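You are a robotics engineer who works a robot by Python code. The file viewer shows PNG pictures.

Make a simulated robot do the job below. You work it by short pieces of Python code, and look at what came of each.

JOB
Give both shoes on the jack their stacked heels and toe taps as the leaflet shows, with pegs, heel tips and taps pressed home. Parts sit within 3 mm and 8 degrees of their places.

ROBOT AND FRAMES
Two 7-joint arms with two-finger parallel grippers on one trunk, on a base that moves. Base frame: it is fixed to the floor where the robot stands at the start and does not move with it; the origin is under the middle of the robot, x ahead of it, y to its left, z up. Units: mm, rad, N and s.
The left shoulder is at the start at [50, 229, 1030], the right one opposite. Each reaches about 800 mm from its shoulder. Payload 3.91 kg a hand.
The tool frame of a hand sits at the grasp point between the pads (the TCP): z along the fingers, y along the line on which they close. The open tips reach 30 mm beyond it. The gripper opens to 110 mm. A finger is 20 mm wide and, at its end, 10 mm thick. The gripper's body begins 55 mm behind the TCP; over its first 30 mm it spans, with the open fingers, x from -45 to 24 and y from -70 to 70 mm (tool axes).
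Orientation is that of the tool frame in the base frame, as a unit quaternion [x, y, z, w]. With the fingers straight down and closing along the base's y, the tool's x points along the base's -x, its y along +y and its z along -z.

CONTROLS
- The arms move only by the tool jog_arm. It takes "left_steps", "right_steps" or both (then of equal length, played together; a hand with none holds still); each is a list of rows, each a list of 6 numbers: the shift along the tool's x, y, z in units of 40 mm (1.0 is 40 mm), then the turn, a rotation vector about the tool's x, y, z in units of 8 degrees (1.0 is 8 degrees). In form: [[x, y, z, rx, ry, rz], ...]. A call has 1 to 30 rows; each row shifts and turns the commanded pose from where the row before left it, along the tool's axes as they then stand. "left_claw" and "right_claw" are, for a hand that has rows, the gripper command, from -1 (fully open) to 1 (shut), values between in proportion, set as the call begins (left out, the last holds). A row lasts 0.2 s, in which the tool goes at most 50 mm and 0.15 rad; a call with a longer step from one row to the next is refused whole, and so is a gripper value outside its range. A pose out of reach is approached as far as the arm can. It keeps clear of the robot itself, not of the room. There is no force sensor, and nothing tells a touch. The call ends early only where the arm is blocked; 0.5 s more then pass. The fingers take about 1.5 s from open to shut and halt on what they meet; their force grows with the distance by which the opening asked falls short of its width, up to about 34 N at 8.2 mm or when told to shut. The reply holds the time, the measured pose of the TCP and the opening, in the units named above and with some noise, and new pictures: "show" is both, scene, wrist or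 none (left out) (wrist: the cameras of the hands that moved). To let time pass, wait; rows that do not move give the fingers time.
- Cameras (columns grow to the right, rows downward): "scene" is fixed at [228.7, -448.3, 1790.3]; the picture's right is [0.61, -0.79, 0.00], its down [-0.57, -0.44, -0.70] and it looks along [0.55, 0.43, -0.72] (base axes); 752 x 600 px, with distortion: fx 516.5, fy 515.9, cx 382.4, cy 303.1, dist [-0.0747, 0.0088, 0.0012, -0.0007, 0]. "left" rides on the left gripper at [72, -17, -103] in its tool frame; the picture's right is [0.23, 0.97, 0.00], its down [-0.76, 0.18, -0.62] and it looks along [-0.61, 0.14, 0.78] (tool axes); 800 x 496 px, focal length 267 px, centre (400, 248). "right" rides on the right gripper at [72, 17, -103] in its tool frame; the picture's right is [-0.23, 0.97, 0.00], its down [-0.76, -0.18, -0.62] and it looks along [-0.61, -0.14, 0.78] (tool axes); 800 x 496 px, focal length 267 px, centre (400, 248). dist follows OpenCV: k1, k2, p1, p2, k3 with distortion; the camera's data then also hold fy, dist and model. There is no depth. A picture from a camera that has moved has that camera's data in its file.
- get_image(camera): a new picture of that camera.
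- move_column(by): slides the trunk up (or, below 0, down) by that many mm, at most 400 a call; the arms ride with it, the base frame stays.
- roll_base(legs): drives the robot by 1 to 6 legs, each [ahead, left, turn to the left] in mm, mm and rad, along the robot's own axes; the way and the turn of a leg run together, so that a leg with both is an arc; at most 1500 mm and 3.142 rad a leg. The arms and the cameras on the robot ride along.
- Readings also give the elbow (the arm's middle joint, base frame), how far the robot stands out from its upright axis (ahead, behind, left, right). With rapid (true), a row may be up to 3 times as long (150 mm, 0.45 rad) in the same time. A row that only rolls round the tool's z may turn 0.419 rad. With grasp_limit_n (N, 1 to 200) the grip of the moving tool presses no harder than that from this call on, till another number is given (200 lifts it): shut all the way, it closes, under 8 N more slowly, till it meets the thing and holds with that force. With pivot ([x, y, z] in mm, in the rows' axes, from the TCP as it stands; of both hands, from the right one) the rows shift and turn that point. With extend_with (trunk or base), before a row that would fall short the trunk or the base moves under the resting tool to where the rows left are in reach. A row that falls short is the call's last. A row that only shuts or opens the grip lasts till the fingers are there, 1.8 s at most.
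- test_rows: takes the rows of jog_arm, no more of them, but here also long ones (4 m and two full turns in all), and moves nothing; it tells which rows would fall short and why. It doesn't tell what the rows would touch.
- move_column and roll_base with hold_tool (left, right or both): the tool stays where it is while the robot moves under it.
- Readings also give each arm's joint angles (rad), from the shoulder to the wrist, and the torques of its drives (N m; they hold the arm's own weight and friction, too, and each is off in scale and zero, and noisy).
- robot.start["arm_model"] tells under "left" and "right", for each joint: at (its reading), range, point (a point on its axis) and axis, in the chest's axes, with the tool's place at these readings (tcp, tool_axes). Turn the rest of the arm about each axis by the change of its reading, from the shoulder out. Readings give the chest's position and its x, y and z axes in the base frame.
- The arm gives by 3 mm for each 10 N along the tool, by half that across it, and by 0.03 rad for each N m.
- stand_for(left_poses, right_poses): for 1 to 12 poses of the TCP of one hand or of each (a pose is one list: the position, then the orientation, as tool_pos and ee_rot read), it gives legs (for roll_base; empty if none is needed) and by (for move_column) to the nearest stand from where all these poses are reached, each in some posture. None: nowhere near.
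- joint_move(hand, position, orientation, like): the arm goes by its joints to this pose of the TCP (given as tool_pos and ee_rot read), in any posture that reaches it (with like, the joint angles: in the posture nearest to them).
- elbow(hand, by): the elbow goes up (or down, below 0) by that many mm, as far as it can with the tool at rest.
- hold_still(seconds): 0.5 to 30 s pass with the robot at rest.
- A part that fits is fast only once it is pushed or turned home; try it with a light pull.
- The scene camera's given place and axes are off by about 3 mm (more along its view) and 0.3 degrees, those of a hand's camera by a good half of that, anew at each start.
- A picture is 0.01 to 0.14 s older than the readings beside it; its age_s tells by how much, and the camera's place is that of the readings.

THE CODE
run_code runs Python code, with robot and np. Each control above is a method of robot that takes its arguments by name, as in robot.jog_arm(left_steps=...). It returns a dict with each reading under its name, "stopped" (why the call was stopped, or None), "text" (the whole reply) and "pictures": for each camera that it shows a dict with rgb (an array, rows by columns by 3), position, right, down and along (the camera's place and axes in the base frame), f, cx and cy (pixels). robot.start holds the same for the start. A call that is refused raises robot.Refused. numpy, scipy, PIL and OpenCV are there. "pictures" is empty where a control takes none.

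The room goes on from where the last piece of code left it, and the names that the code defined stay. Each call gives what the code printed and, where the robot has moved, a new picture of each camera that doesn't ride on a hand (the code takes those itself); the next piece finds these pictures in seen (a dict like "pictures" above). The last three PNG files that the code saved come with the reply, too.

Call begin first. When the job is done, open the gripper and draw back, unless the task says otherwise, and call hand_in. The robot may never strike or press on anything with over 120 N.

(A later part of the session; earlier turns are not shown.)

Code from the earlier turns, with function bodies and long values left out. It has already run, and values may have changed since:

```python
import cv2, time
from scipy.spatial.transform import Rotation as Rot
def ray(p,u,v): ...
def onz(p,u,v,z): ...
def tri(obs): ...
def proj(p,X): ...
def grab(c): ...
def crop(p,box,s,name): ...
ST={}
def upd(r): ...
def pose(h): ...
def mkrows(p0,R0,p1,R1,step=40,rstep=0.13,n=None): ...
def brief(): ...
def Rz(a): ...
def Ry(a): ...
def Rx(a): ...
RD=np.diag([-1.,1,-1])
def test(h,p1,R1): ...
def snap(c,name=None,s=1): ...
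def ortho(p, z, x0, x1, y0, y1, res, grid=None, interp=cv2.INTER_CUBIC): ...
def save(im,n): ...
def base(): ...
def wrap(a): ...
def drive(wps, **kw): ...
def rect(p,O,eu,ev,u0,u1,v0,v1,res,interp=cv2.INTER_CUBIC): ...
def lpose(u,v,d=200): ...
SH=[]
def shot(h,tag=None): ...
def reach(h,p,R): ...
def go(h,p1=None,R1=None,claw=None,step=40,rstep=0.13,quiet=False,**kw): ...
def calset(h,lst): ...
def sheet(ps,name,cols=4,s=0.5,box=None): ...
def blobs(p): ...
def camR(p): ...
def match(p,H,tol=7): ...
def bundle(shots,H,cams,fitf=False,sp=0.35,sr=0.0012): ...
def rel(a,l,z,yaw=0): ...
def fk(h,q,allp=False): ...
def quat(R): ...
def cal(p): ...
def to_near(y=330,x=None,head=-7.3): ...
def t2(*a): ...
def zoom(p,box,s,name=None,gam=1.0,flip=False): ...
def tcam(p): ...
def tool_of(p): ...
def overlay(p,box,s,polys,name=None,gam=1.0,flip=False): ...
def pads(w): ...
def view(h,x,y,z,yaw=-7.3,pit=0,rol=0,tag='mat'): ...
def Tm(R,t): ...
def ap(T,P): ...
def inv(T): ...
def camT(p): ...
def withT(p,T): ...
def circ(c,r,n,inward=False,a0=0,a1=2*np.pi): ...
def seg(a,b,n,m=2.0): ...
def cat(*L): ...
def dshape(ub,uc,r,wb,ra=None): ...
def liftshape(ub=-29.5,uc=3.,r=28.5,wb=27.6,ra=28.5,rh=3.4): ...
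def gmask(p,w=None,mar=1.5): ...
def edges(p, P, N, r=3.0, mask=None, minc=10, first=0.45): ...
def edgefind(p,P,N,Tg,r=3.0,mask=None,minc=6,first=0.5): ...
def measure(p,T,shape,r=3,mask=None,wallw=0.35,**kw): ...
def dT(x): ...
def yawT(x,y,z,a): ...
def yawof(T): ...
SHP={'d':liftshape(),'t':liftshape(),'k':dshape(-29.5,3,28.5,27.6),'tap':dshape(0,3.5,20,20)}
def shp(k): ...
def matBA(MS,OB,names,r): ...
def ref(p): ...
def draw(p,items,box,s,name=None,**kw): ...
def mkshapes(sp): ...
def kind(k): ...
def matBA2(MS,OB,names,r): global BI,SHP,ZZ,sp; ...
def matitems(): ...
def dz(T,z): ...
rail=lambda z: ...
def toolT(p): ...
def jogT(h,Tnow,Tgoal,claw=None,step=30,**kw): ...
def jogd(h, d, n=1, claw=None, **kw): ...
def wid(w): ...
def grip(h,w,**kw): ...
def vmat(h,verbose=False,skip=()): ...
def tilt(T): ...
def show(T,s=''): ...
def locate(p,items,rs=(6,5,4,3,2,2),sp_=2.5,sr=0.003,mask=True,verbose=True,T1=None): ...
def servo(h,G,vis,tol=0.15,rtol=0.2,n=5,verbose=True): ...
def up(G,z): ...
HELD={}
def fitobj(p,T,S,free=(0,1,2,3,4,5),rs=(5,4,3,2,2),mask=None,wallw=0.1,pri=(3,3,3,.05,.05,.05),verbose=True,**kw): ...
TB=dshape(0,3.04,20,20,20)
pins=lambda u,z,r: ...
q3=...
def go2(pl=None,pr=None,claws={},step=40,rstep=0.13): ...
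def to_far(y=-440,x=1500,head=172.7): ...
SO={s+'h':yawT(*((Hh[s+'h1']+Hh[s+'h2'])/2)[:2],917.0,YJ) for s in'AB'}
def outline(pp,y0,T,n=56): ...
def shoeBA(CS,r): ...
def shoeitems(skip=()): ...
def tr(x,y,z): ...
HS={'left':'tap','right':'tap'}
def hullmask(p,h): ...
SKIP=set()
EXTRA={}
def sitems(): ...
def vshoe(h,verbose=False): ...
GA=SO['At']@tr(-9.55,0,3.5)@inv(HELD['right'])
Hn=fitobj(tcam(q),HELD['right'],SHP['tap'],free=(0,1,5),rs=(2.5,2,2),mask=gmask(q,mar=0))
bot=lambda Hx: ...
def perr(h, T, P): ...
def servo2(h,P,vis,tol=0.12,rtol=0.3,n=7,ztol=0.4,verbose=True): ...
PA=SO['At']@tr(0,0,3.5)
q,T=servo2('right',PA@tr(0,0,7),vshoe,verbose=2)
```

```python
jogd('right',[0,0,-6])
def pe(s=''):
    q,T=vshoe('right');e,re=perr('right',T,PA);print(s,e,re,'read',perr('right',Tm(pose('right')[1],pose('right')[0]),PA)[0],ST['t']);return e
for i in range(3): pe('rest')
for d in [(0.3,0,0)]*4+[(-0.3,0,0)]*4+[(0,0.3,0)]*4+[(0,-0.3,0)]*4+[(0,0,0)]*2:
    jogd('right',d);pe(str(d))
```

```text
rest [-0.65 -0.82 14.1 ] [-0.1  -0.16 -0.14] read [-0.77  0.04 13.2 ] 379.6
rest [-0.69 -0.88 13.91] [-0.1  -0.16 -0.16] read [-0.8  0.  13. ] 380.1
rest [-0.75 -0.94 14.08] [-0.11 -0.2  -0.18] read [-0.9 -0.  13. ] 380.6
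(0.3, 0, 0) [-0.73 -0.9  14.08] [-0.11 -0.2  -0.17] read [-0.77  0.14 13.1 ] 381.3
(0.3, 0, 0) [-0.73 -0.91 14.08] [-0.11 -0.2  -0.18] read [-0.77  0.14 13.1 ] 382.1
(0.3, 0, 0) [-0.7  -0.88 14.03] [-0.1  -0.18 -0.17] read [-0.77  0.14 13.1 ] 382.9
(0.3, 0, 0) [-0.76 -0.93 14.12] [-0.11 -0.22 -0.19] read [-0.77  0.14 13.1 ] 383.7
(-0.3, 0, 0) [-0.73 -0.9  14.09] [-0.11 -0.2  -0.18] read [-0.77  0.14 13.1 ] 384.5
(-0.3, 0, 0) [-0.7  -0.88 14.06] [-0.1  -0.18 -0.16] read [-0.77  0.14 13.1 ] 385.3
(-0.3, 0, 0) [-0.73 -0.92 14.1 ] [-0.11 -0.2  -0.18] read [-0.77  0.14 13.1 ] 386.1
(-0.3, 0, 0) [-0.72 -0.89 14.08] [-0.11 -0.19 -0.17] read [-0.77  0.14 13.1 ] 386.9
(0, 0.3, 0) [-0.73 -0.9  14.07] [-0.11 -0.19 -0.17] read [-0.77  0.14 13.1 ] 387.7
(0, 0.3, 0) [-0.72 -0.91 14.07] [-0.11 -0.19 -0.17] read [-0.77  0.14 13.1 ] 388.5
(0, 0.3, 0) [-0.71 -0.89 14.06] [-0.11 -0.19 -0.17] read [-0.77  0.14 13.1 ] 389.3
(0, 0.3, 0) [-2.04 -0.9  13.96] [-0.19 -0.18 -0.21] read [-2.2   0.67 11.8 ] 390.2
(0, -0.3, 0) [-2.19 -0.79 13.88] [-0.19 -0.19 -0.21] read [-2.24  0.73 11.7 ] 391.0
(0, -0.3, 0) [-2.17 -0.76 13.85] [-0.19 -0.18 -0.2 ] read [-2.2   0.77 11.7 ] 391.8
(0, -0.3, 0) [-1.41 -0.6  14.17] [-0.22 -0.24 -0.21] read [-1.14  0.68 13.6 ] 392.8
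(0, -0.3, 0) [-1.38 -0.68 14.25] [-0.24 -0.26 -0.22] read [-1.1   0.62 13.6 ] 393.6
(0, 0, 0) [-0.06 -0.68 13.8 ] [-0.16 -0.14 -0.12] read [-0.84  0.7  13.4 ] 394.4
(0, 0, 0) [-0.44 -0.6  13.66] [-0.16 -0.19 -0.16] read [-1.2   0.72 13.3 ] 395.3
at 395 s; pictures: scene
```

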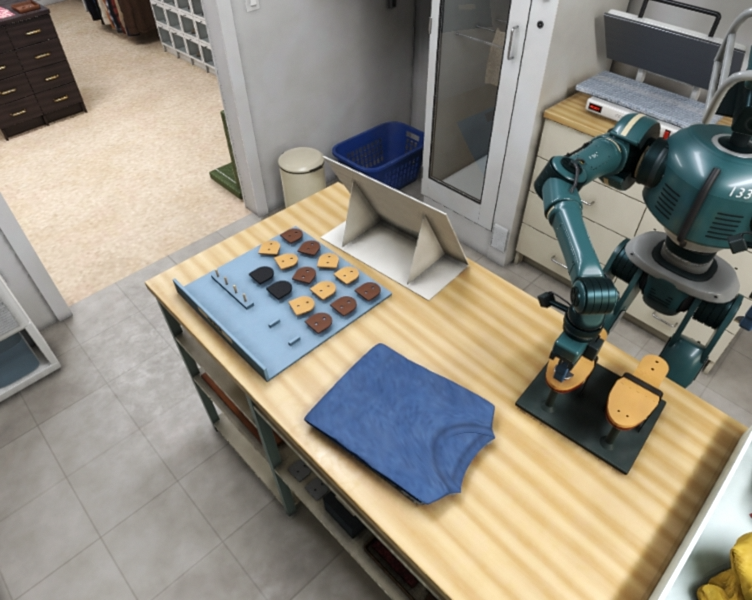

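```python
def bounce(h,T,G,lift=6,nd=2):
    U=up(G,lift);rows=mkrows(T[:3,3],T[:3,:3],U[:3,3],U[:3,:3],30,.12)+[[0]*6]+mkrows(U[:3,3],U[:3,:3],G[:3,3],G[:3,:3],n=nd)
    r=upd(robot.jog_arm(**{h+'_steps':rows}))
    if r['stopped']: print('STOP',r['stopped'])
def servo3(h,P,vis,tol=0.15,rtol=0.3,n=7,ztol=0.6,verbose=True,gain=1.0):
    for i in range(n):
        q,T=vis(h);e,re=perr(h,T,P)
        if verbose>1: print('  ',i,e,re,'fit %d %.2f'%q['q'])
        rok=np.abs(re).max()<rtol
        if (np.linalg.norm(e[:2])<tol and abs(e[2])<ztol and rok and i>0) or i==n-1: break
        G=P@inv(HELD[h])
        if rok: G=T.copy();G[:3,3]-=(P[:3,:3]@e)*(gain if i>1 else 1)
        bounce(h,T,G)
    if verbose: print('servo',h,'iters',i,'err',e,'rot',re,'fit n %d px %.2f'%q['q'])
    return q,T
q,T=servo3('right',PA@tr(0,0,12),vshoe,verbose=2,tol=0.01,n=6)
for i in range(4):
    jogd('right',[0,0,1.2]);pe('down')
```

```text
0 [-0.43 -0.59  1.61] [-0.15 -0.18 -0.16] fit 103 0.17
   1 [-0.36 -0.45  0.4 ] [-0.2  -0.19 -0.19] fit 103 0.19
   2 [ 0.45  0.27 -0.76] [-0.12 -0.17 -0.17] fit 104 0.13
   3 [-0.41 -0.07  0.62] [-0.18 -0.17 -0.16] fit 103 0.15
   4 [ 0.32  0.68 -0.46] [-0.14 -0.23 -0.18] fit 103 0.12
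   5 [-0.51 -0.54 -0.31] [-0.12 -0.12 -0.16] fit 103 0.16
servo right iters 5 err [-0.51 -0.54 -0.31] rot [-0.12 -0.12 -0.16] fit n 103 px 0.16
down [ 0.19  0.14 10.82] [-0.19 -0.18 -0.18] read [ 0.78  0.38 10.  ] 405.0
down [-0.52 -0.68  9.66] [-0.2  -0.17 -0.21] read [-0.34  0.72  8.4 ] 405.9
down [-0.47 -0.59  8.55] [-0.11 -0.17 -0.16] read [ 0.1  -0.15  7.7 ] 406.9
down [-0.62 -0.64  7.54] [-0.1  -0.23 -0.19] read [-0.02  0.44  6.2 ] 407.8
at 408 s; pictures: scene
```

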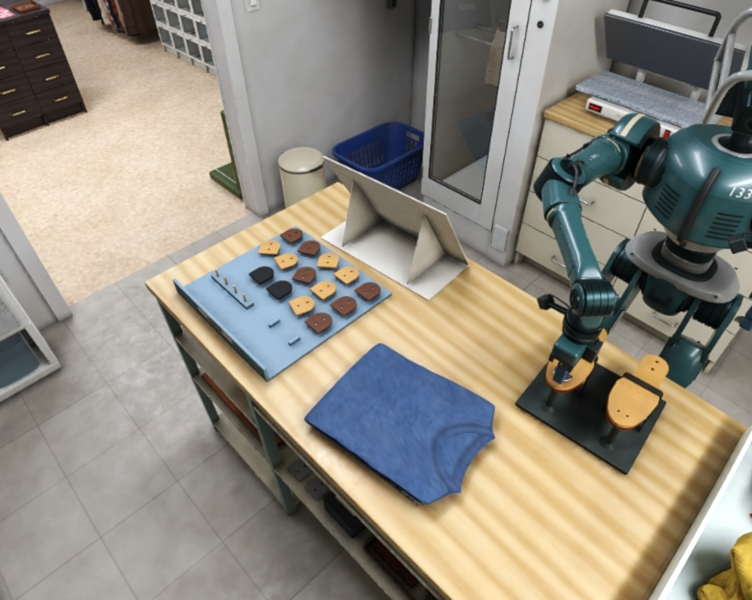

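```python
rng=np.random.default_rng(0)
for p in SH[-10:-2]:
    p=cal(p);m=hullmask(p,'right');o=[]
    for k in range(3):
        q=locate(p,sitems(),mask=m,verbose=False,T1=camT(p)@dT(np.r_[rng.normal(0,.8,3),0,0,0]));o.append(perr('right',toolT(q),PA)[0])
    print(*o,'cam reading',perr('right',toolT(p),PA)[0],blobs(p)[:2,:2].ravel())
```

```text
[-0.43 -0.59 13.61] [-0.43 -0.59 13.61] [-0.43 -0.59 13.61] cam reading [-1.71  0.72 13.53] [742.15  86.62 691.4   98.01]
[-0.36 -0.45 12.4 ] [-0.36 -0.45 12.4 ] [-0.36 -0.45 12.4 ] cam reading [-2.34  0.1  11.03] [744.63  86.56 693.45  98.04]
[ 0.45  0.27 11.24] [ 0.45  0.27 11.24] [ 0.45  0.27 11.24] cam reading [-1.29  1.19  9.98] [748.99  84.96 697.33  96.5 ]
[-0.41 -0.07 12.62] [-0.41 -0.07 12.62] [-0.41 -0.07 12.62] cam reading [-1.31  1.01 12.32] [744.3   85.86 693.28  97.25]
[ 0.32  0.68 11.54] [ 0.32  0.68 11.54] [ 0.32  0.68 11.54] cam reading [-1.1   1.89 11.3 ] [749.04  84.12 697.33  95.74]
[-0.51 -0.54 11.69] [-0.51 -0.54 11.69] [-0.51 -0.54 11.69] cam reading [-1.55  0.47 10.56] [744.89  87.02 693.66  98.48]
[ 0.19  0.14 10.82] [ 0.19  0.14 10.82] [ 0.19  0.14 10.82] cam reading [-1.39  0.76  9.35] [749.21  85.46 697.41  97.09]
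[-0.52 -0.68  9.66] [-0.52 -0.68  9.66] [-0.52 -0.68  9.66] cam reading [-1.08  1.56  8.79] [748.97  87.57 697.1   99.15]
at 408 s; pictures: none, as the robot has not moved
```

```python
def jogw(h,T,dw,n=1,**kw): return jogd(h,T[:3,:3].T@np.asarray(dw,float),n,**kw)
def descend(h,P,vis,zend,dz=1.0,gain=0.35,maxover=3.0,e0=None,freez=4.5,nmax=30,verbose=True):
    q,T=vis(h);e,re=perr(h,T,P);zc=e[2];log=[]
    for i in range(nmax):
        if e[2]<=zend or e[2]-zc>maxover: break
        c=-(e0 if (i==0 and e0 is not None) else gain*e[:2]) if e[2]>freez else np.zeros(2)
        jogw(h,T,P[:3,:3]@[c[0],c[1],-dz]);zc-=dz
        q,T=vis(h);e,re=perr(h,T,P);log.append((zc,*e))
        if verbose: print('cmd z %.1f'%zc,e,re,ST[h+'_joint torques'][:4],ST[h+'_grip_width'])
    return q,T,e,zc
q,T,e,zc=descend('right',PA,vshoe,0.2,e0=np.array([-.45,-.5]))
draw(q,[(T@HELD['right'],SHP['tapc'])],(330,130,470,260),6,'a.png');
```

```text
cmd z 6.5 [0.29 0.22 6.27] [-0.25 -0.07 -0.11] [12.0, 1.01, 5.32, -1.08] 22.8
cmd z 5.5 [0.38 0.03 5.74] [-0.2  -0.06 -0.09] [11.15, 0.42, 4.93, -0.82] 22.8
cmd z 4.5 [ 0.39 -0.27  4.41] [-0.23  0.05 -0.04] [11.5, 0.47, 5.26, -0.74] 22.8
cmd z 3.5 [ 0.23 -0.44  3.5 ] [-0.17 -0.08 -0.07] [11.89, 1.07, 5.44, -0.93] 22.8
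cmd z 2.5 [ 0.27 -0.05  1.86] [-0.08  0.06  0.06] [12.17, 0.57, 5.5, -1.3] 22.8
cmd z 1.5 [ 0.14 -0.6   1.3 ] [-0.22  0.02  0.  ] [11.75, 0.29, 5.19, -1.02] 22.8
cmd z 0.5 [ 0.14 -0.56  1.25] [-0.24  0.05  0.01] [11.27, 0.22, 5.12, -1.1] 22.8
cmd z -0.5 [ 0.15 -0.58  1.27] [-0.24  0.05  0.01] [10.99, 0.28, 4.9, -1.22] 22.8
cmd z -1.5 [ 0.15 -0.59  1.28] [-0.24  0.04  0.  ] [10.34, 0.06, 4.7, -0.86] 22.8
cmd z -2.5 [ 0.02 -0.46  1.2 ] [-0.26 -0.02  0.01] [9.36, -0.71, 4.07, -0.24] 22.8
at 417 s; pictures: scene, a.png
```

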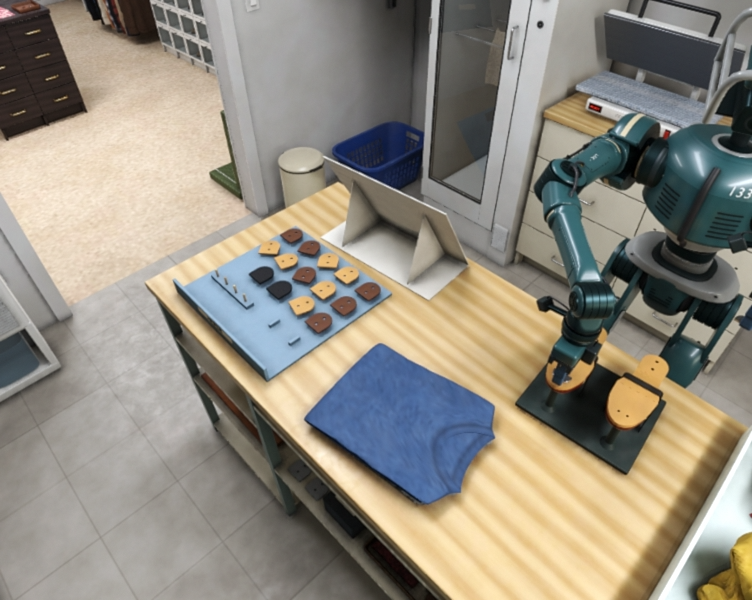

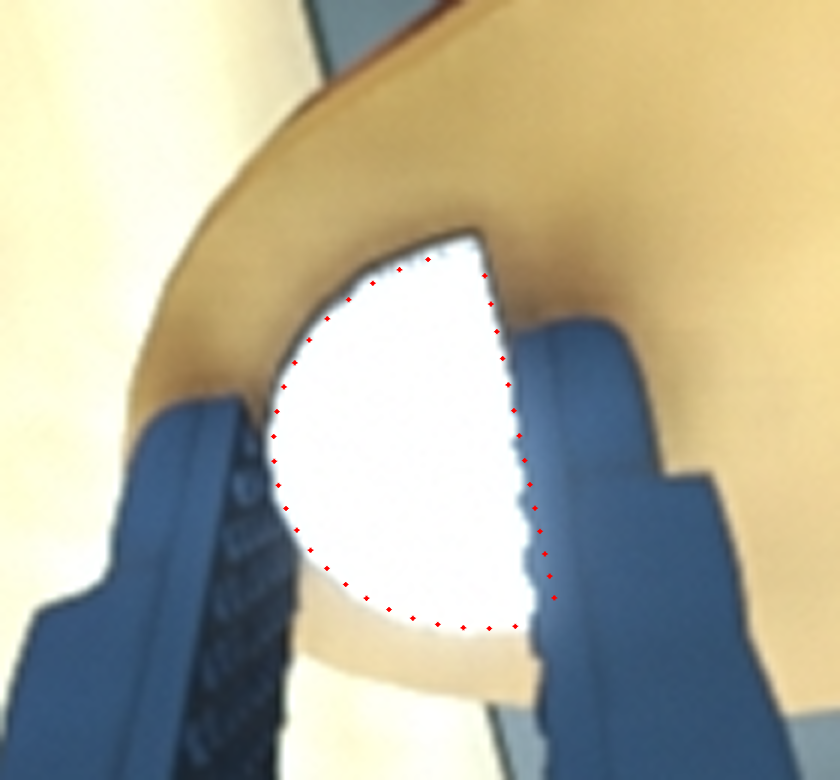

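```python
def force(h,tq0):
    # rough vertical force from the change of the joint torques
    q=np.array(ST[h+'_joint angles']);J=np.array([(fk(h,q+1e-4*np.eye(7)[i])[0]-fk(h,q)[0])/1e-4/1000 for i in range(7)])
    return np.linalg.lstsq(J[:4],-(np.array(ST[h+'_joint torques'])-tq0)[:4],rcond=None)[0]
tq0=np.array([11.8,0.65,5.3,-1.0,0,0,0])
grip('right',0,grasp_limit_n=200)
qs=[]
for i in range(7):
    jogw('right',T,[0,0,-2]);zc-=2;q,T=vshoe('right');e,re=perr('right',T,PA);qs.append(q)
    print('cmd z %.1f'%zc,e,re,'F',force('right',tq0),ST['right_grip_width'])
    if force('right',tq0)[2]>35: break
save(np.hstack([draw(tcam(x),[(HELD['right'],SHP['tapc'])],(355,150,445,250),6) for x in(qs[0],qs[len(qs)//2],qs[-1])]),'a.png')
```

```text
cmd z -4.5 [ 0.09 -0.55  1.26] [-0.04  0.1  -0.02] F [-0.98 -0.71  7.53] 22.4
cmd z -6.5 [-0.21 -0.22  0.98] [0.02 0.09 0.03] F [-1.25 -0.64  9.76] 22.5
cmd z -8.5 [-0.23 -0.31  1.02] [ 0.17 -0.13 -0.02] F [ 1.94  1.11 11.86] 22.5
cmd z -10.5 [ 0.24 -0.47  0.43] [ 0.16 -0.17 -0.09] F [ 1.5  -0.8  13.96] 22.8
cmd z -12.5 [ 0.25 -0.46  0.41] [ 0.16 -0.16 -0.09] F [ 2.99  1.94 14.71] 22.7
cmd z -14.5 [ 0.27 -0.43  0.36] [ 0.08 -0.19 -0.08] F [ 1.23 -0.71 19.25] 22.8
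cmd z -16.5 [ 0.3  -0.41  0.36] [ 0.08 -0.18 -0.07] F [ 1.39  1.38 20.78] 22.8
at 425 s; pictures: scene, a.png
```

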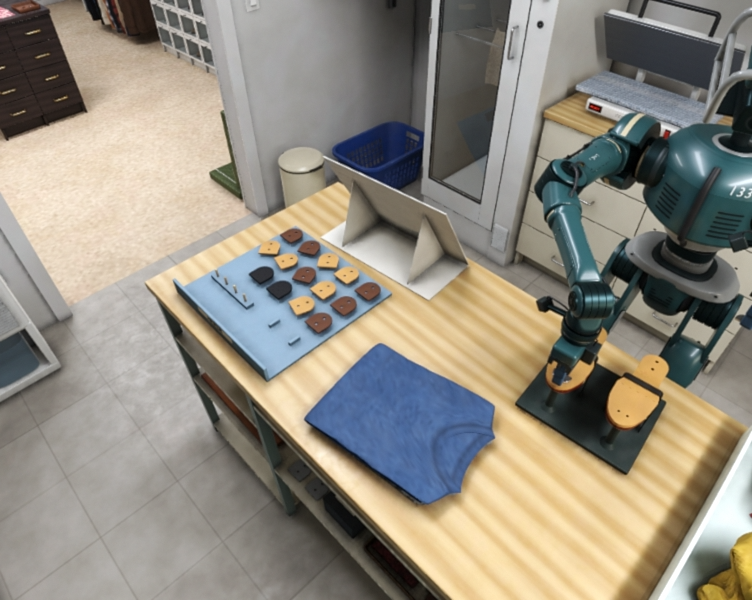

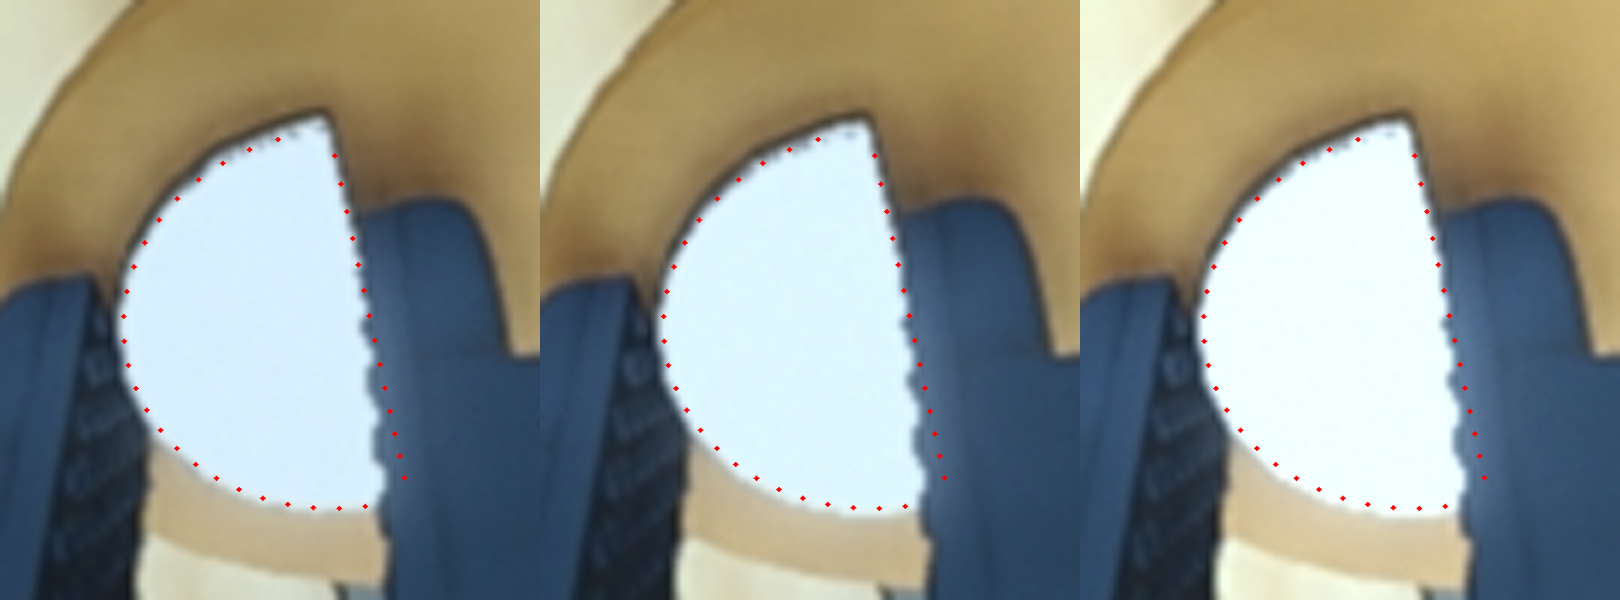

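```python
qs=[q]
for d in(14,3,2,2):
    jogw('right',T,[0,0,d],2);zc+=d;q,T=vshoe('right');e,re=perr('right',T,PA);qs.append(q)
    print('cmd z %.1f'%zc,e,re,'F',force('right',tq0),ST['right_grip_width'])
    if e[2]>1.8: break
save(np.hstack([draw(tcam(x),[(HELD['right'],SHP['tapc'])],(355,150,445,250),6) for x in(qs[0],qs[-2],qs[-1])]),'a.png')
```

```text
cmd z -2.5 [-0.05 -0.12  0.13] [-0.02  0.26 -0.07] F [-2.28 -1.21  3.57] 22.7
cmd z 0.5 [0.37 0.06 0.52] [0.19 0.33 0.03] F [-0.73  0.25  0.69] 22.8
cmd z 2.5 [ 0.53 -0.16  1.59] [0.15 0.36 0.03] F [ 0.61  0.93 -0.32] 22.8
cmd z 4.5 [ 0.53 -0.38  3.94] [ 0.01  0.25 -0.09] F [ 0.5   0.37 -0.33] 22.8
at 430 s; pictures: scene, a.png
```

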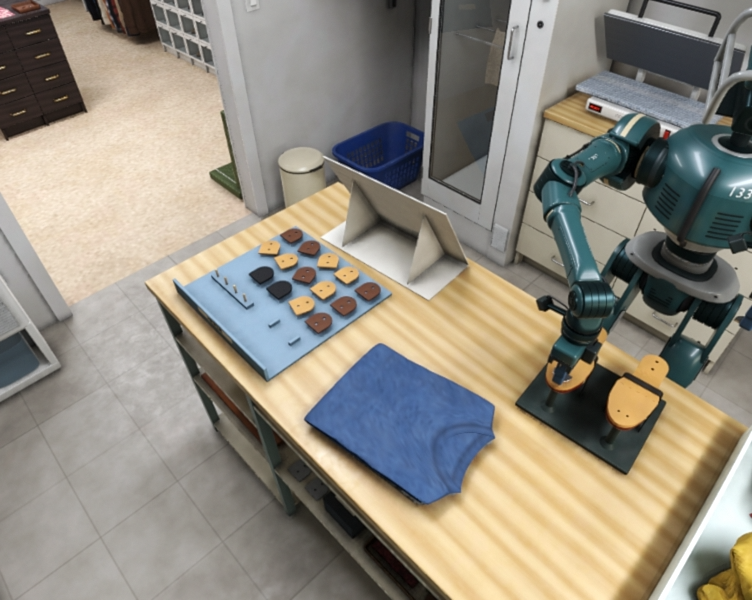

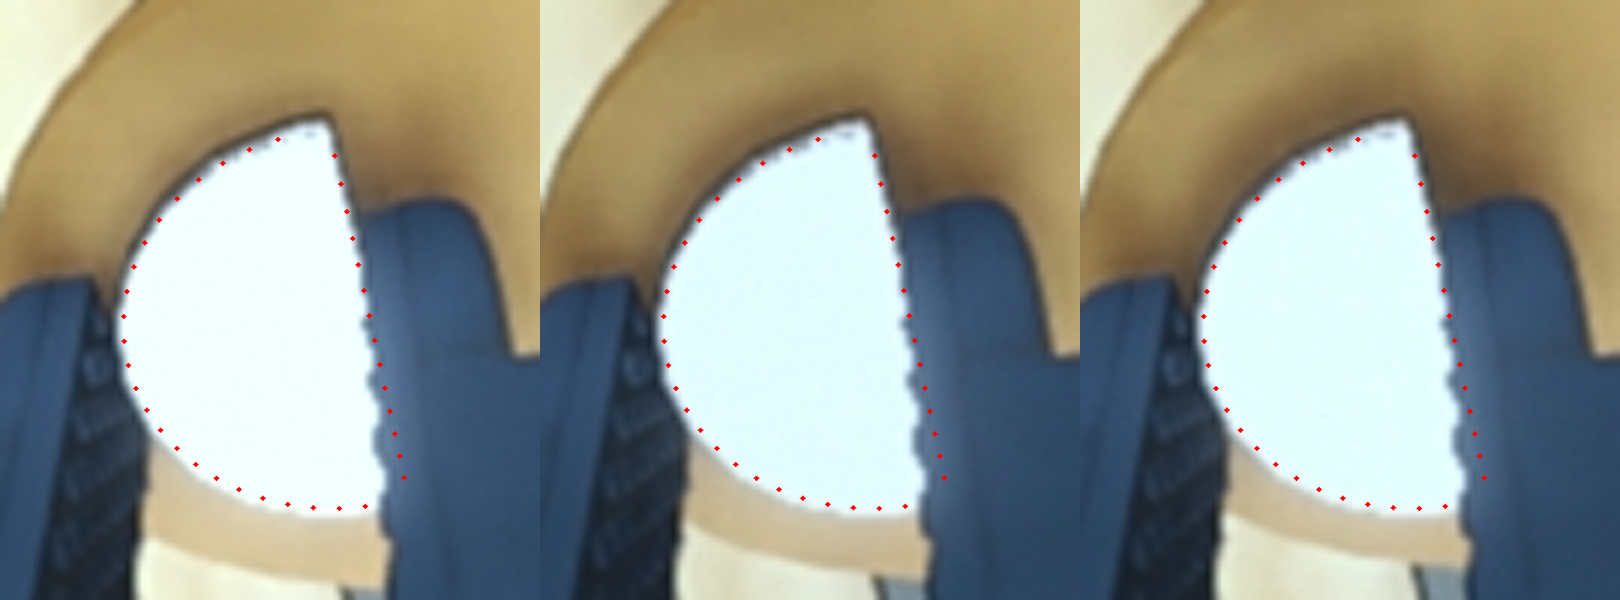

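```python
q,T,e,zc=descend('right',PA,vshoe,-0.5,maxover=1.5,freez=3,gain=0.3)
if e[2]<0.9:
    print(grip('right',32));q1,T=vshoe('right')
    jogw('right',T,[0,0,14],2);HS['right']=None;q2,T=vshoe('right',True)
    for z in(0,1.25): 
        save(np.hstack([draw(x,[(PA@tr(0,0,z),SHP['tapc'])],(345,130,455,250),6) for x in(q1,q2)]),'a%d.png'%z)
```

```text
cmd z 2.8 [-0.07 -0.13  3.73] [-0.05  0.22 -0.07] [11.77, 1.19, 5.8, -1.17] 22.8
cmd z 1.8 [-0.17 -0.36  2.83] [ 0.09  0.14 -0.15] [12.02, 0.5, 5.09, -0.89] 22.8
cmd z 0.8 [-0.02  0.25  0.89] [0.12 0.38 0.04] [11.87, 0.87, 5.19, -1.26] 22.8
cmd z -0.2 [0.   0.19 0.29] [0.12 0.31 0.03] [11.98, 0.92, 5.02, -1.1] 22.8
cmd z -1.2 [-0.14  0.07  0.43] [ 0.09  0.15 -0.02] [10.86, 0.9, 4.62, -0.68] 22.8
31.4
locate: n 122 med px 0.19 shift [-1.67  1.25  0.21] rot [-0.23 -0.02  0.22]
at 437 s; pictures: scene, a0.png, a1.png
```

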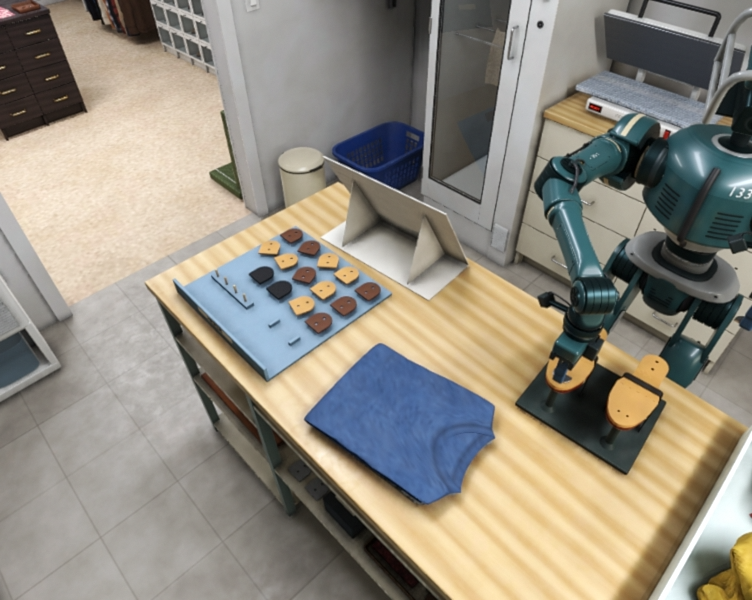

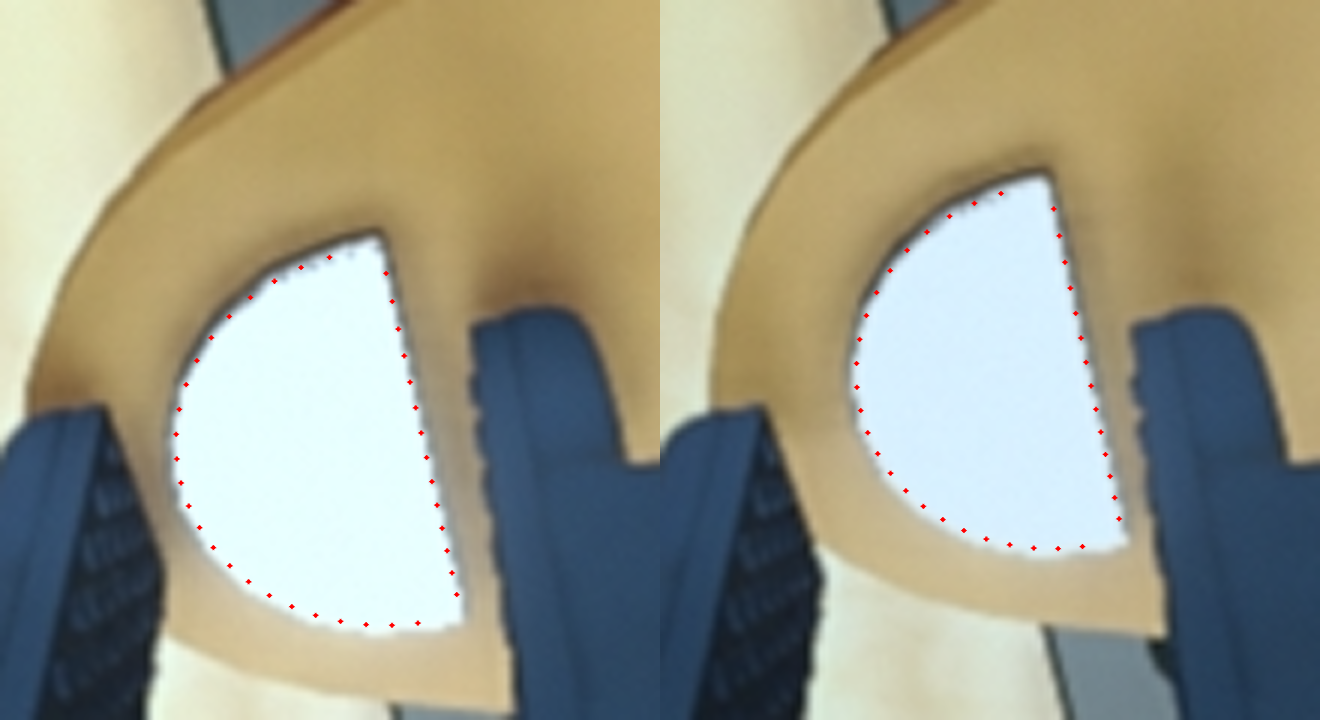

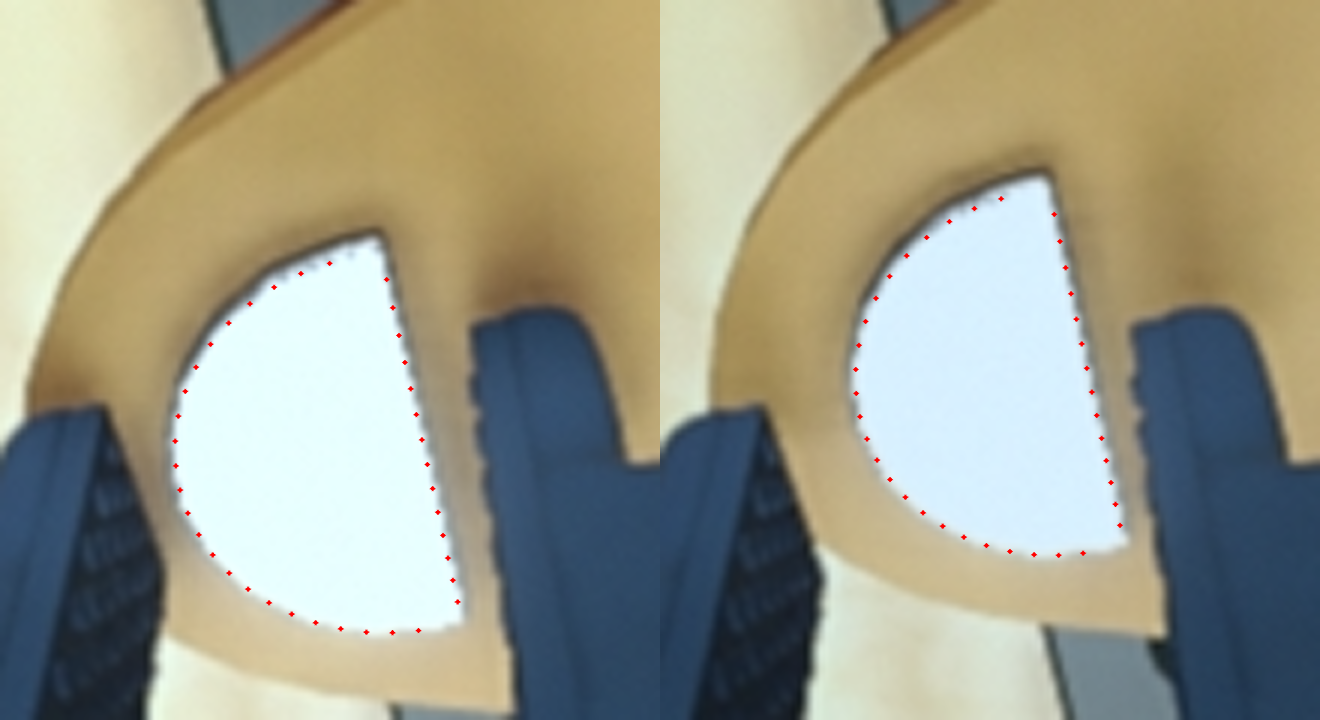

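```python
SKIP.add('AtH')
def tipz(T): return ap(T,[0,0,30])[2]
def goto_tip(h,pt,R,vis,n=2):
    G=Tm(R,np.asarray(pt)-R@[0,0,30])
    for i in range(n):
        q,T=vis(h);jogT(h,T,G)
    return vis(h)
def press(h,vis,zref,steps,fmax=45,verbose=True):
    q,T=vis(h);tq0=np.array(ST[h+'_joint torques']);zc=tipz(T)-zref;z0=zc;log=[];xy0=ap(T,[0,0,30])[:2]
    for d in steps:
        jogw(h,T,[0,0,-d],max(1,int(abs(d)/4)));zc-=d;q,T=vis(h);F=force(h,tq0);log.append((zc,tipz(T)-zref,F[2]))
        if verbose: print('  cmd %.1f tip %.2f F %.0f'%log[-1],'xy',ap(T,[0,0,30])[:2]-xy0,'chest',ST['chest position'][2])
        if F[2]>fmax or ST['stopped']: break
    return q,T,zc
grip('right',0);Rp=GA[:3,:3].copy();Rp=Rz(-92.84)@RD
q,T=goto_tip('right',ap(SO['At'],[-28,0,10]),Rp,vshoe,1)
q,T,zc=press('right',vshoe,951.17,[7,2,2,2])
jogw('right',T,[0,0,12-zc],3)
q,T=goto_tip('right',ap(SO['At'],[0,0,10]),Rp,vshoe,2)
q,T,zc=press('right',vshoe,951.17,[4,2,2,4,4,4,4,4,4,4],fmax=40)
```

```text
cmd 2.5 tip 2.40 F -1 xy [0.86 0.6 ] chest 1180.8
  cmd 0.5 tip 1.16 F 0 xy [1.14 0.86] chest 1180.8
  cmd -1.5 tip 1.18 F 4 xy [1.1  0.81] chest 1180.4
  cmd -3.5 tip 1.11 F 6 xy [0.95 0.86] chest 1180.4
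  cmd 6.6 tip 6.55 F -0 xy [-0.02 -0.14] chest 1180.2
  cmd 4.6 tip 5.08 F 2 xy [-0.19  0.33] chest 1180.2
  cmd 2.6 tip 5.12 F 4 xy [-0.12  0.37] chest 1179.0
  cmd -1.4 tip 5.00 F 10 xy [-0.17  0.28] chest 1179.4
  cmd -5.4 tip 5.00 F 15 xy [-0.26  0.26] chest 1179.4
  cmd -9.4 tip 5.25 F 19 xy [-0.1   0.46] chest 1181.5
  cmd -13.4 tip 5.06 F 24 xy [-0.2   0.38] chest 1181.1
  cmd -17.4 tip 5.09 F 28 xy [-0.21  0.38] chest 1181.1
  cmd -21.4 tip 5.00 F 33 xy [-0.22  0.35] chest 1179.8
  cmd -25.4 tip 5.06 F 39 xy [-0.22  0.41] chest 1180.6
at 459 s; pictures: scene
```

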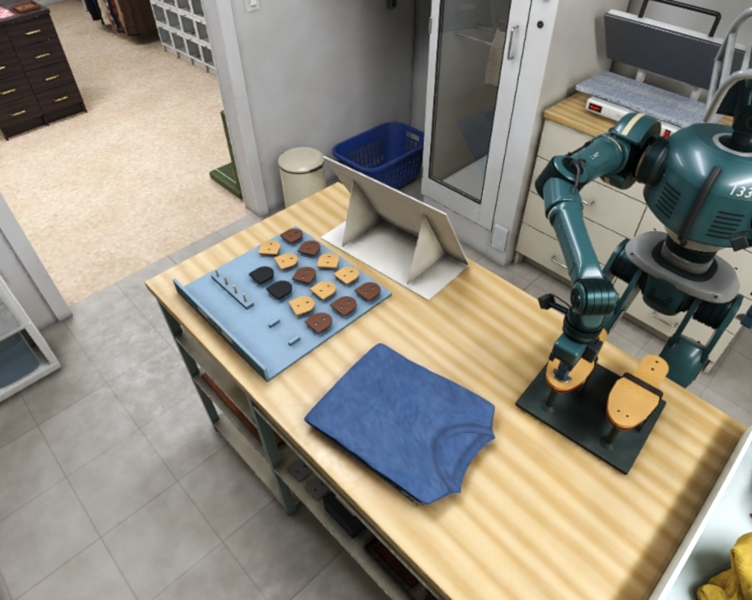

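```python
jogw('right',T,[0,0,15-zc],6)
grip('right',33)
q,T=goto_tip('right',ap(SO['At'],[1.95,0,8]),Rp,vshoe,1)
q,T=goto_tip('right',ap(SO['At'],[1.95,0,2.0]),Rp,vshoe,1);print(tipz(T)-951.17,ap(inv(SO['At']),ap(T,[0,0,30])))
print(grip('right',0,grasp_limit_n=15));q1,T=vshoe('right')
q2,T,zc=press('right',vshoe,951.17,[-2,-2,-2,-2])
print(ST['right_grip_width'])
save(np.hstack([draw(x,[(PA@tr(0,0,1),SHP['tapc'])],(345,130,455,250),6) for x in(q1,q2)]),'a.png')
```

```text
2.3753516250776556 [1.39 0.04 2.38]
23.2
  cmd 4.4 tip 2.54 F -2 xy [-0.06  0.13] chest 1180.5
  cmd 6.4 tip 5.26 F 0 xy [ 0.05 -0.55] chest 1180.5
  cmd 8.4 tip 7.33 F 2 xy [ 0.17 -0.41] chest 1180.5
  cmd 10.4 tip 9.09 F 1 xy [-0.06 -0.55] chest 1180.5
23.2
at 474 s; pictures: scene, a.png
```

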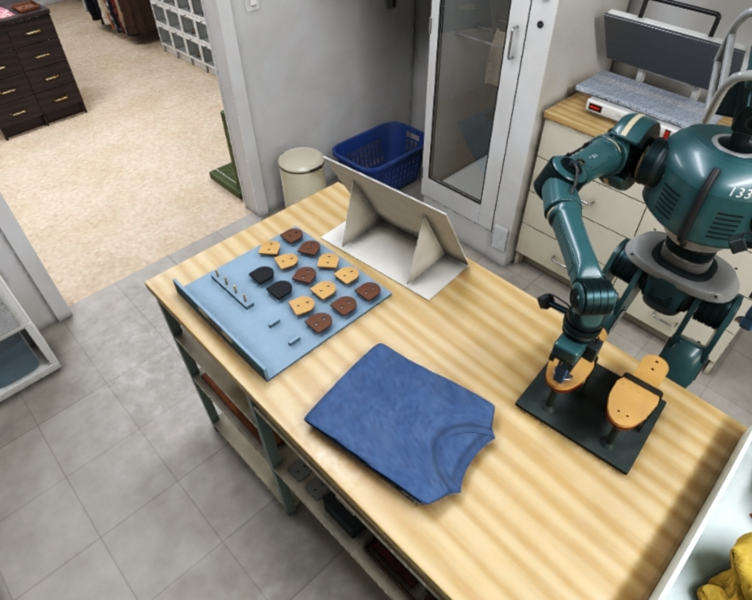

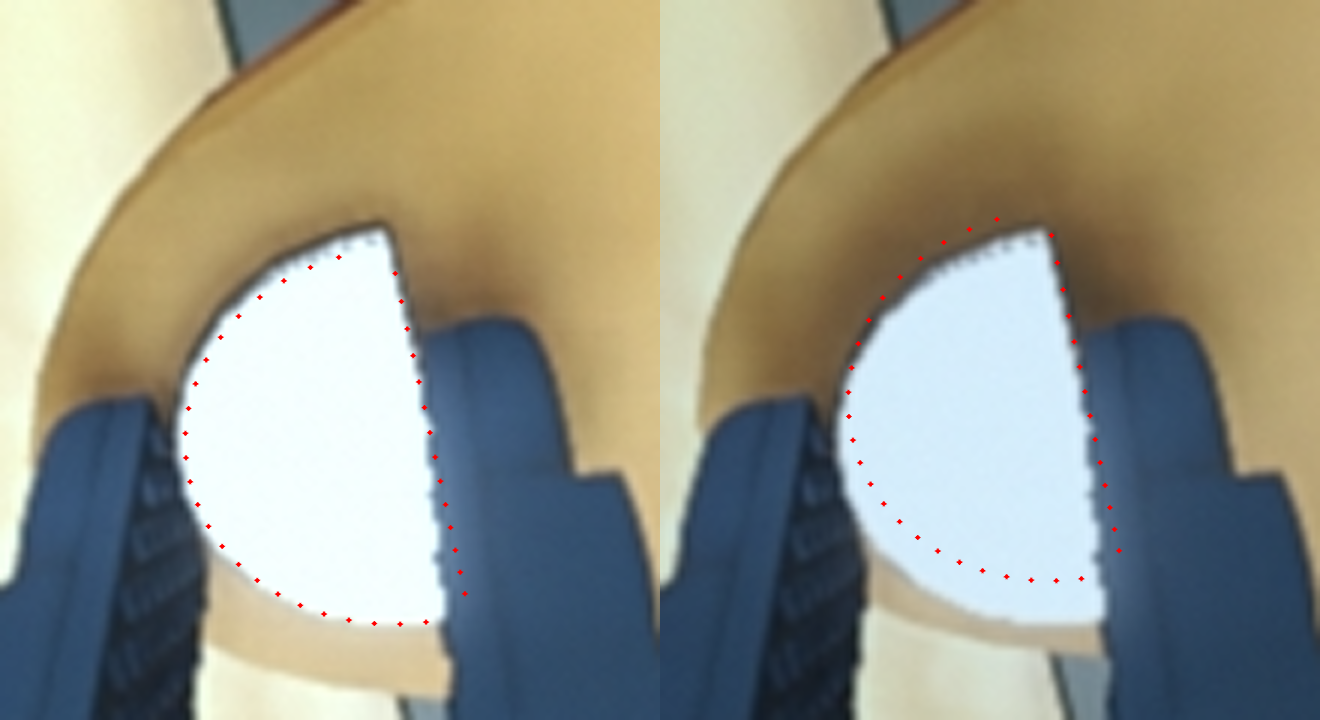

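```python
HS['right']='tapc';HELD['right']=inv(toolT(q1))@PA@tr(0,0,1.5)
HELD['right']=fitobj(tcam(q2),HELD['right'],SHP['tapc'],free=(0,1,5),rs=(2.5,2,2),mask=gmask(q2,mar=0))@tr(-0.15,-0.35,0)
q,T,e,zc=descend('right',PA,vshoe,0.5,maxover=1.5,freez=5,gain=0.35)
def sidepose(h,campos,yaw,tiltd=85):
    R=Rz(yaw)@Ry(-tiltd)@RD;return np.asarray(campos,float)-R@tcam({'h':h,'rgb':None})['position'],R
if e[2]<2.0:
    print(grip('right',32));jogw('right',T,[0,0,50],3);HS['right']=None
    for yw in(-93,-120,-140):
        c=ap(SO['At'],[0,0,6])-85*np.array([np.cos(np.radians(yw)),np.sin(np.radians(yw)),0]);p,R=sidepose('right',c,yw);print(yw,p,test('right',p+[0,0,60],R)['text'])
```

```text
fitobj n 20 med px 0.16 d [ 0.27 -0.52  0.  ] [ 0.    0.   -0.28]
cmd z 7.9 [-0.18 -0.78  8.6 ] [-0.07 -0.14 -0.41] [12.02, 1.33, 5.24, -1.31] 23.2
cmd z 6.9 [0.63 0.08 8.23] [-0.04 -0.07 -0.38] [11.75, 1.42, 5.24, -0.9] 23.2
cmd z 5.9 [0.96 0.44 6.34] [ 0.04  0.17 -0.23] [11.81, 0.56, 5.36, -1.22] 23.2
cmd z 4.9 [-0.69  0.16  6.61] [-0.02 -0.15 -0.4 ] [11.22, 0.73, 4.9, -0.85] 23.2
at 478 s; pictures: scene
```

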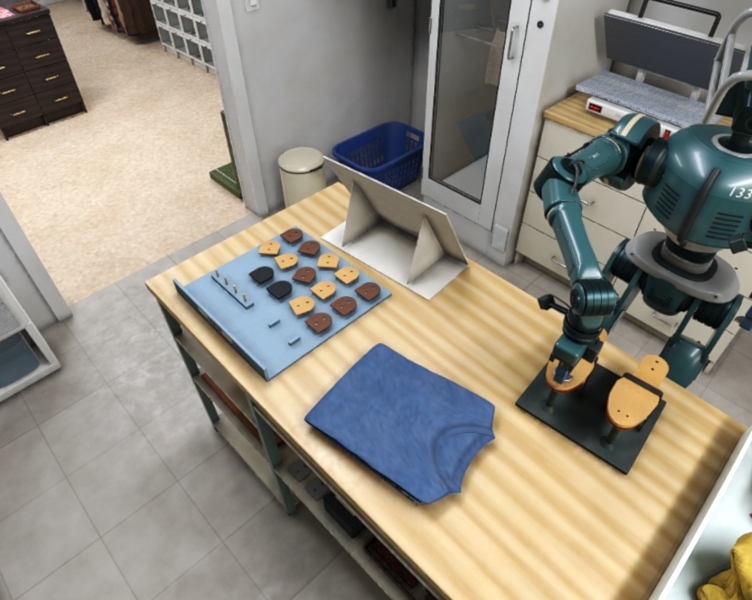

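```python
q,T,e,zc=descend('right',PA,vshoe,0.5,maxover=2.2,freez=5.3,gain=0.3)
if e[2]<2.0:
    print(grip('right',32));jogw('right',T,[0,0,50],3);HS['right']=None
    for yw in(-93,-120,-140):
        c=ap(SO['At'],[0,0,6])-85*np.array([np.cos(np.radians(yw)),np.sin(np.radians(yw)),0]);p,R=sidepose('right',c,yw);print(yw,p,test('right',p+[0,0,60],R)['text'])
brief()
```

```text
cmd z 5.4 [-0.74 -0.21  6.3 ] [-0.03 -0.17 -0.4 ] [10.55, 0.94, 4.79, -0.61] 23.2
cmd z 4.4 [ 0.16 -0.32  3.31] [-0.19  0.07 -0.27] [12.27, -0.52, 6.27, -0.95] 23.2
cmd z 3.4 [ 0.17 -0.28  3.05] [-0.01  0.1  -0.19] [11.45, 0.9, 5.54, -0.84] 23.2
cmd z 2.4 [ 0.12 -0.39  2.09] [ 0.03  0.06 -0.23] [11.82, 1.01, 5.37, -1.53] 23.2
cmd z 1.4 [ 0.66 -0.21  1.08] [-0.14  0.16 -0.21] [11.82, 0.29, 5.67, -0.72] 23.2
cmd z 0.4 [ 0.24 -0.77  1.41] [-0.06 -0.05 -0.32] [10.5, -0.81, 4.71, -0.19] 23.2
cmd z -0.6 [ 0.27 -0.77  1.39] [-0.09 -0.02 -0.3 ] [10.19, -0.56, 4.69, -0.25] 23.2
cmd z -1.6 [ 0.32 -0.72  1.29] [-0.1  -0.01 -0.27] [8.98, -0.82, 4.55, 0.01] 23.2
31.5
-93 [ 917.36 -366.61 1020.04] every row is in reach
-120 [ 910.43 -355.54 1020.04] every row is in reach
-140 [ 908.99 -345.93 1020.04] every row is in reach
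t 488.5 base [1498.5, -441.5, 3.013] chest [1500.0, -439.8, 1180.3] out [630.0, 295.0, 515.0, 299.0] stop None
  left [1096.8, -588.5, 1169.4] [0.749, 0.662, -0.002, -0.002] w 23.0 q [1.984, 0.869, -1.468, 1.948, -1.159, 1.85, -0.417] el [1197.6, -858.7, 1269.4]
  right [934.8, -347.2, 1028.8] [0.722, 0.692, -0.001, 0.0] w 31.9 q [1.785, 0.054, -1.869, 0.929, -1.227, 1.477, 2.311] el [1176.4, -169.1, 1243.2]
at 488 s; pictures: scene
```

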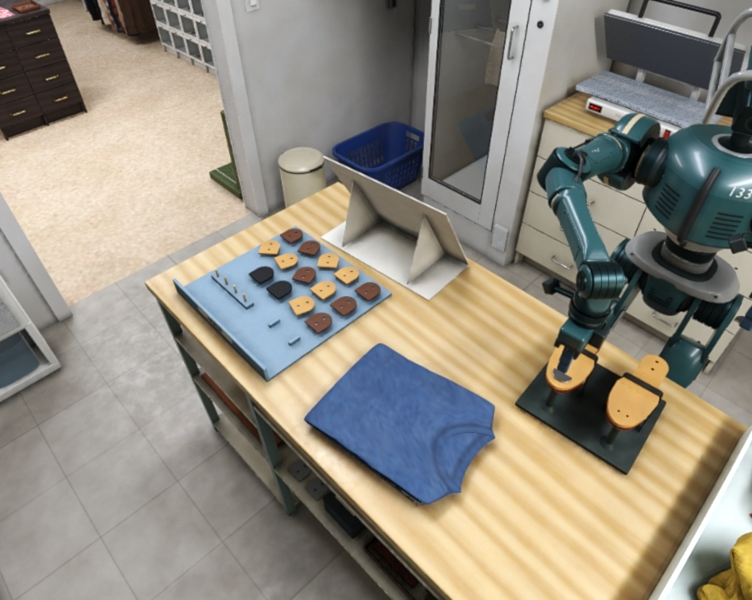

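```python
yw=-93;c=ap(SO['At'],[0,0,5])-90*np.array([np.cos(np.radians(yw)),np.sin(np.radians(yw)),0]);ps,Rs=sidepose('right',c,yw)
go('right',[930,-350,1085],quiet=True);go('right',ps+[0,0,60],Rs);go('right',ps,Rs)
upd(robot.hold_still(seconds=0.5));V=cal(shot('right','side'));print(V['position'])
def sideview(V,O,eu,u0,u1,z0,z1,res,name=None,gam=1.0,tick=1):
    a=rect(V,np.asarray(O,float),np.asarray(eu,float),np.array([0,0,-1.]),u0,u1,-z1,-z0,res);a=(255*(a/255.)**gam).astype(np.uint8)
    for z in np.arange(np.ceil(z0),z1):
        r=int(round((z1-z)/res))
        if z%tick==0:
            cv2.line(a,(0,r),(30 if z%5 else 60,r),(255,0,0),1);cv2.line(a,(a.shape[1]-(30 if z%5 else 60),r),(a.shape[1],r),(255,0,0),1)
        if z%5==0: cv2.putText(a,'%d'%z,(62,r+4),0,.5,(255,0,0))
    if name: save(a,name)
    return a
sideview(V,ap(SO['At'],[0,0,0]),SO['At'][:3,0],-30,35,-10,12,0.05,'a.png');save(V['rgb'],'b.png')
```

```text
right at [ 917.7 -360.6 1081.5] err [0.07 1.02 2.46] rot err deg 0.49 w 31.9
right at [ 916.9 -361.3 1018. ] err [-0.73  0.32 -1.04] rot err deg 0.32 w 31.9
[ 940.53 -255.08  955.67]
at 493 s; pictures: scene, a.png, b.png
```

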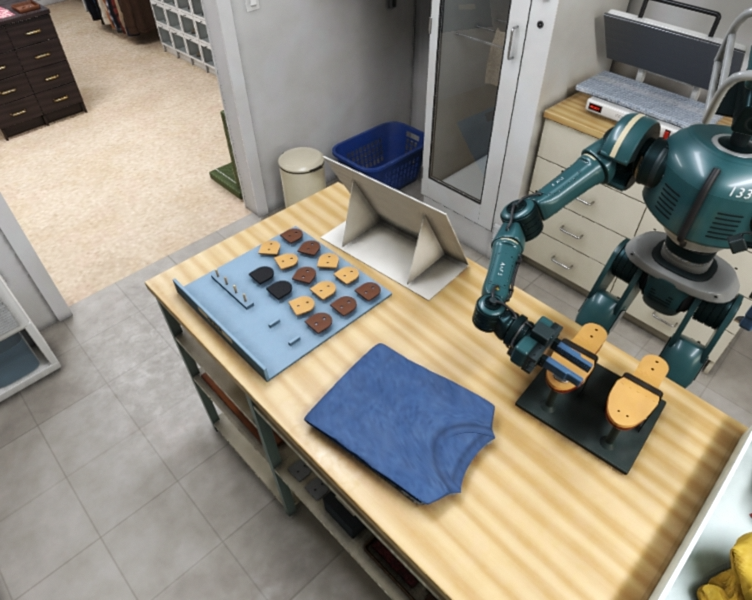

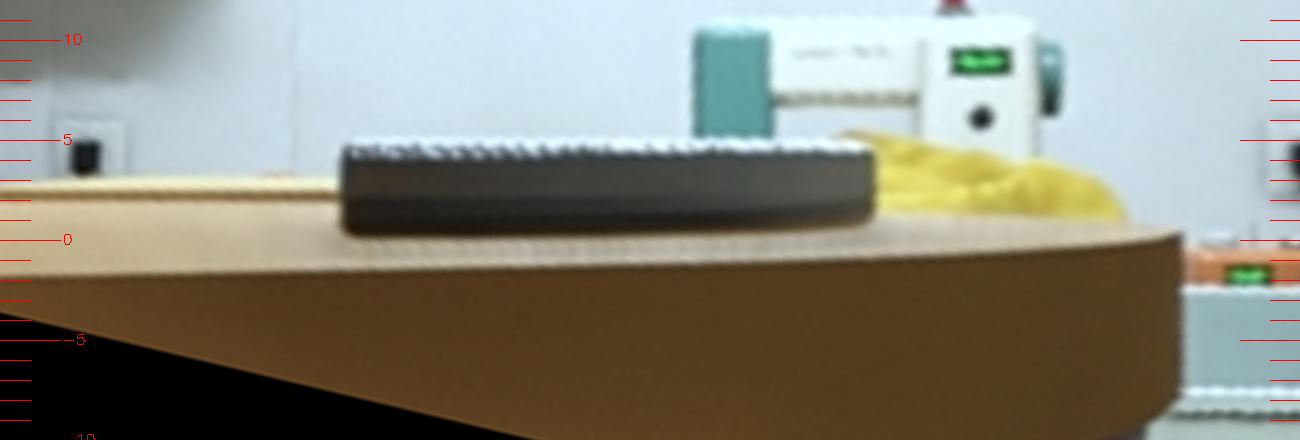

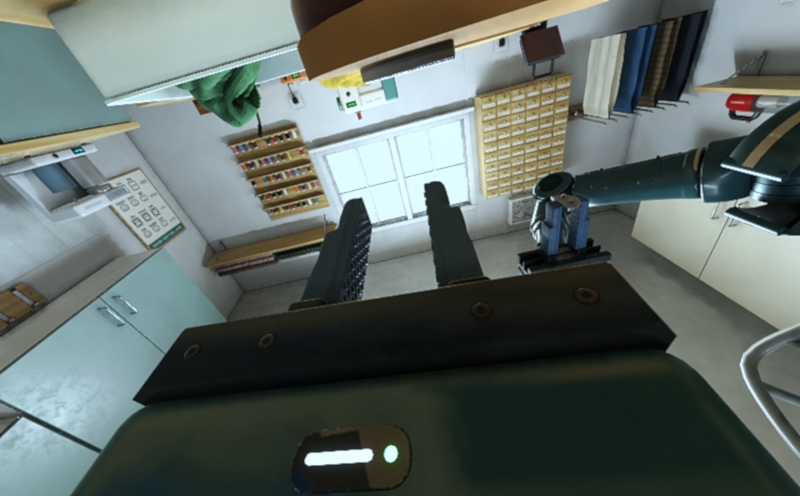

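```python
Vs=[]
for d in(-2.5,-1.3,-1.3):
    jogw('right',Tm(Rs,[0,0,0]),[0,0,d]);upd(robot.hold_still(seconds=0.5));V=cal(shot('right','side'));print(V['position']);Vs.append(V)
save(np.vstack([sideview(V,ap(SO['At'],[0,0,0]),SO['At'][:3,0],-30,35,-5,9,0.05) for V in Vs]),'a.png')
```

```text
[ 941.24 -255.38  953.27]
[ 941.94 -254.98  952.07]
[ 940.84 -255.67  949.87]
at 497 s; pictures: scene, a.png
```

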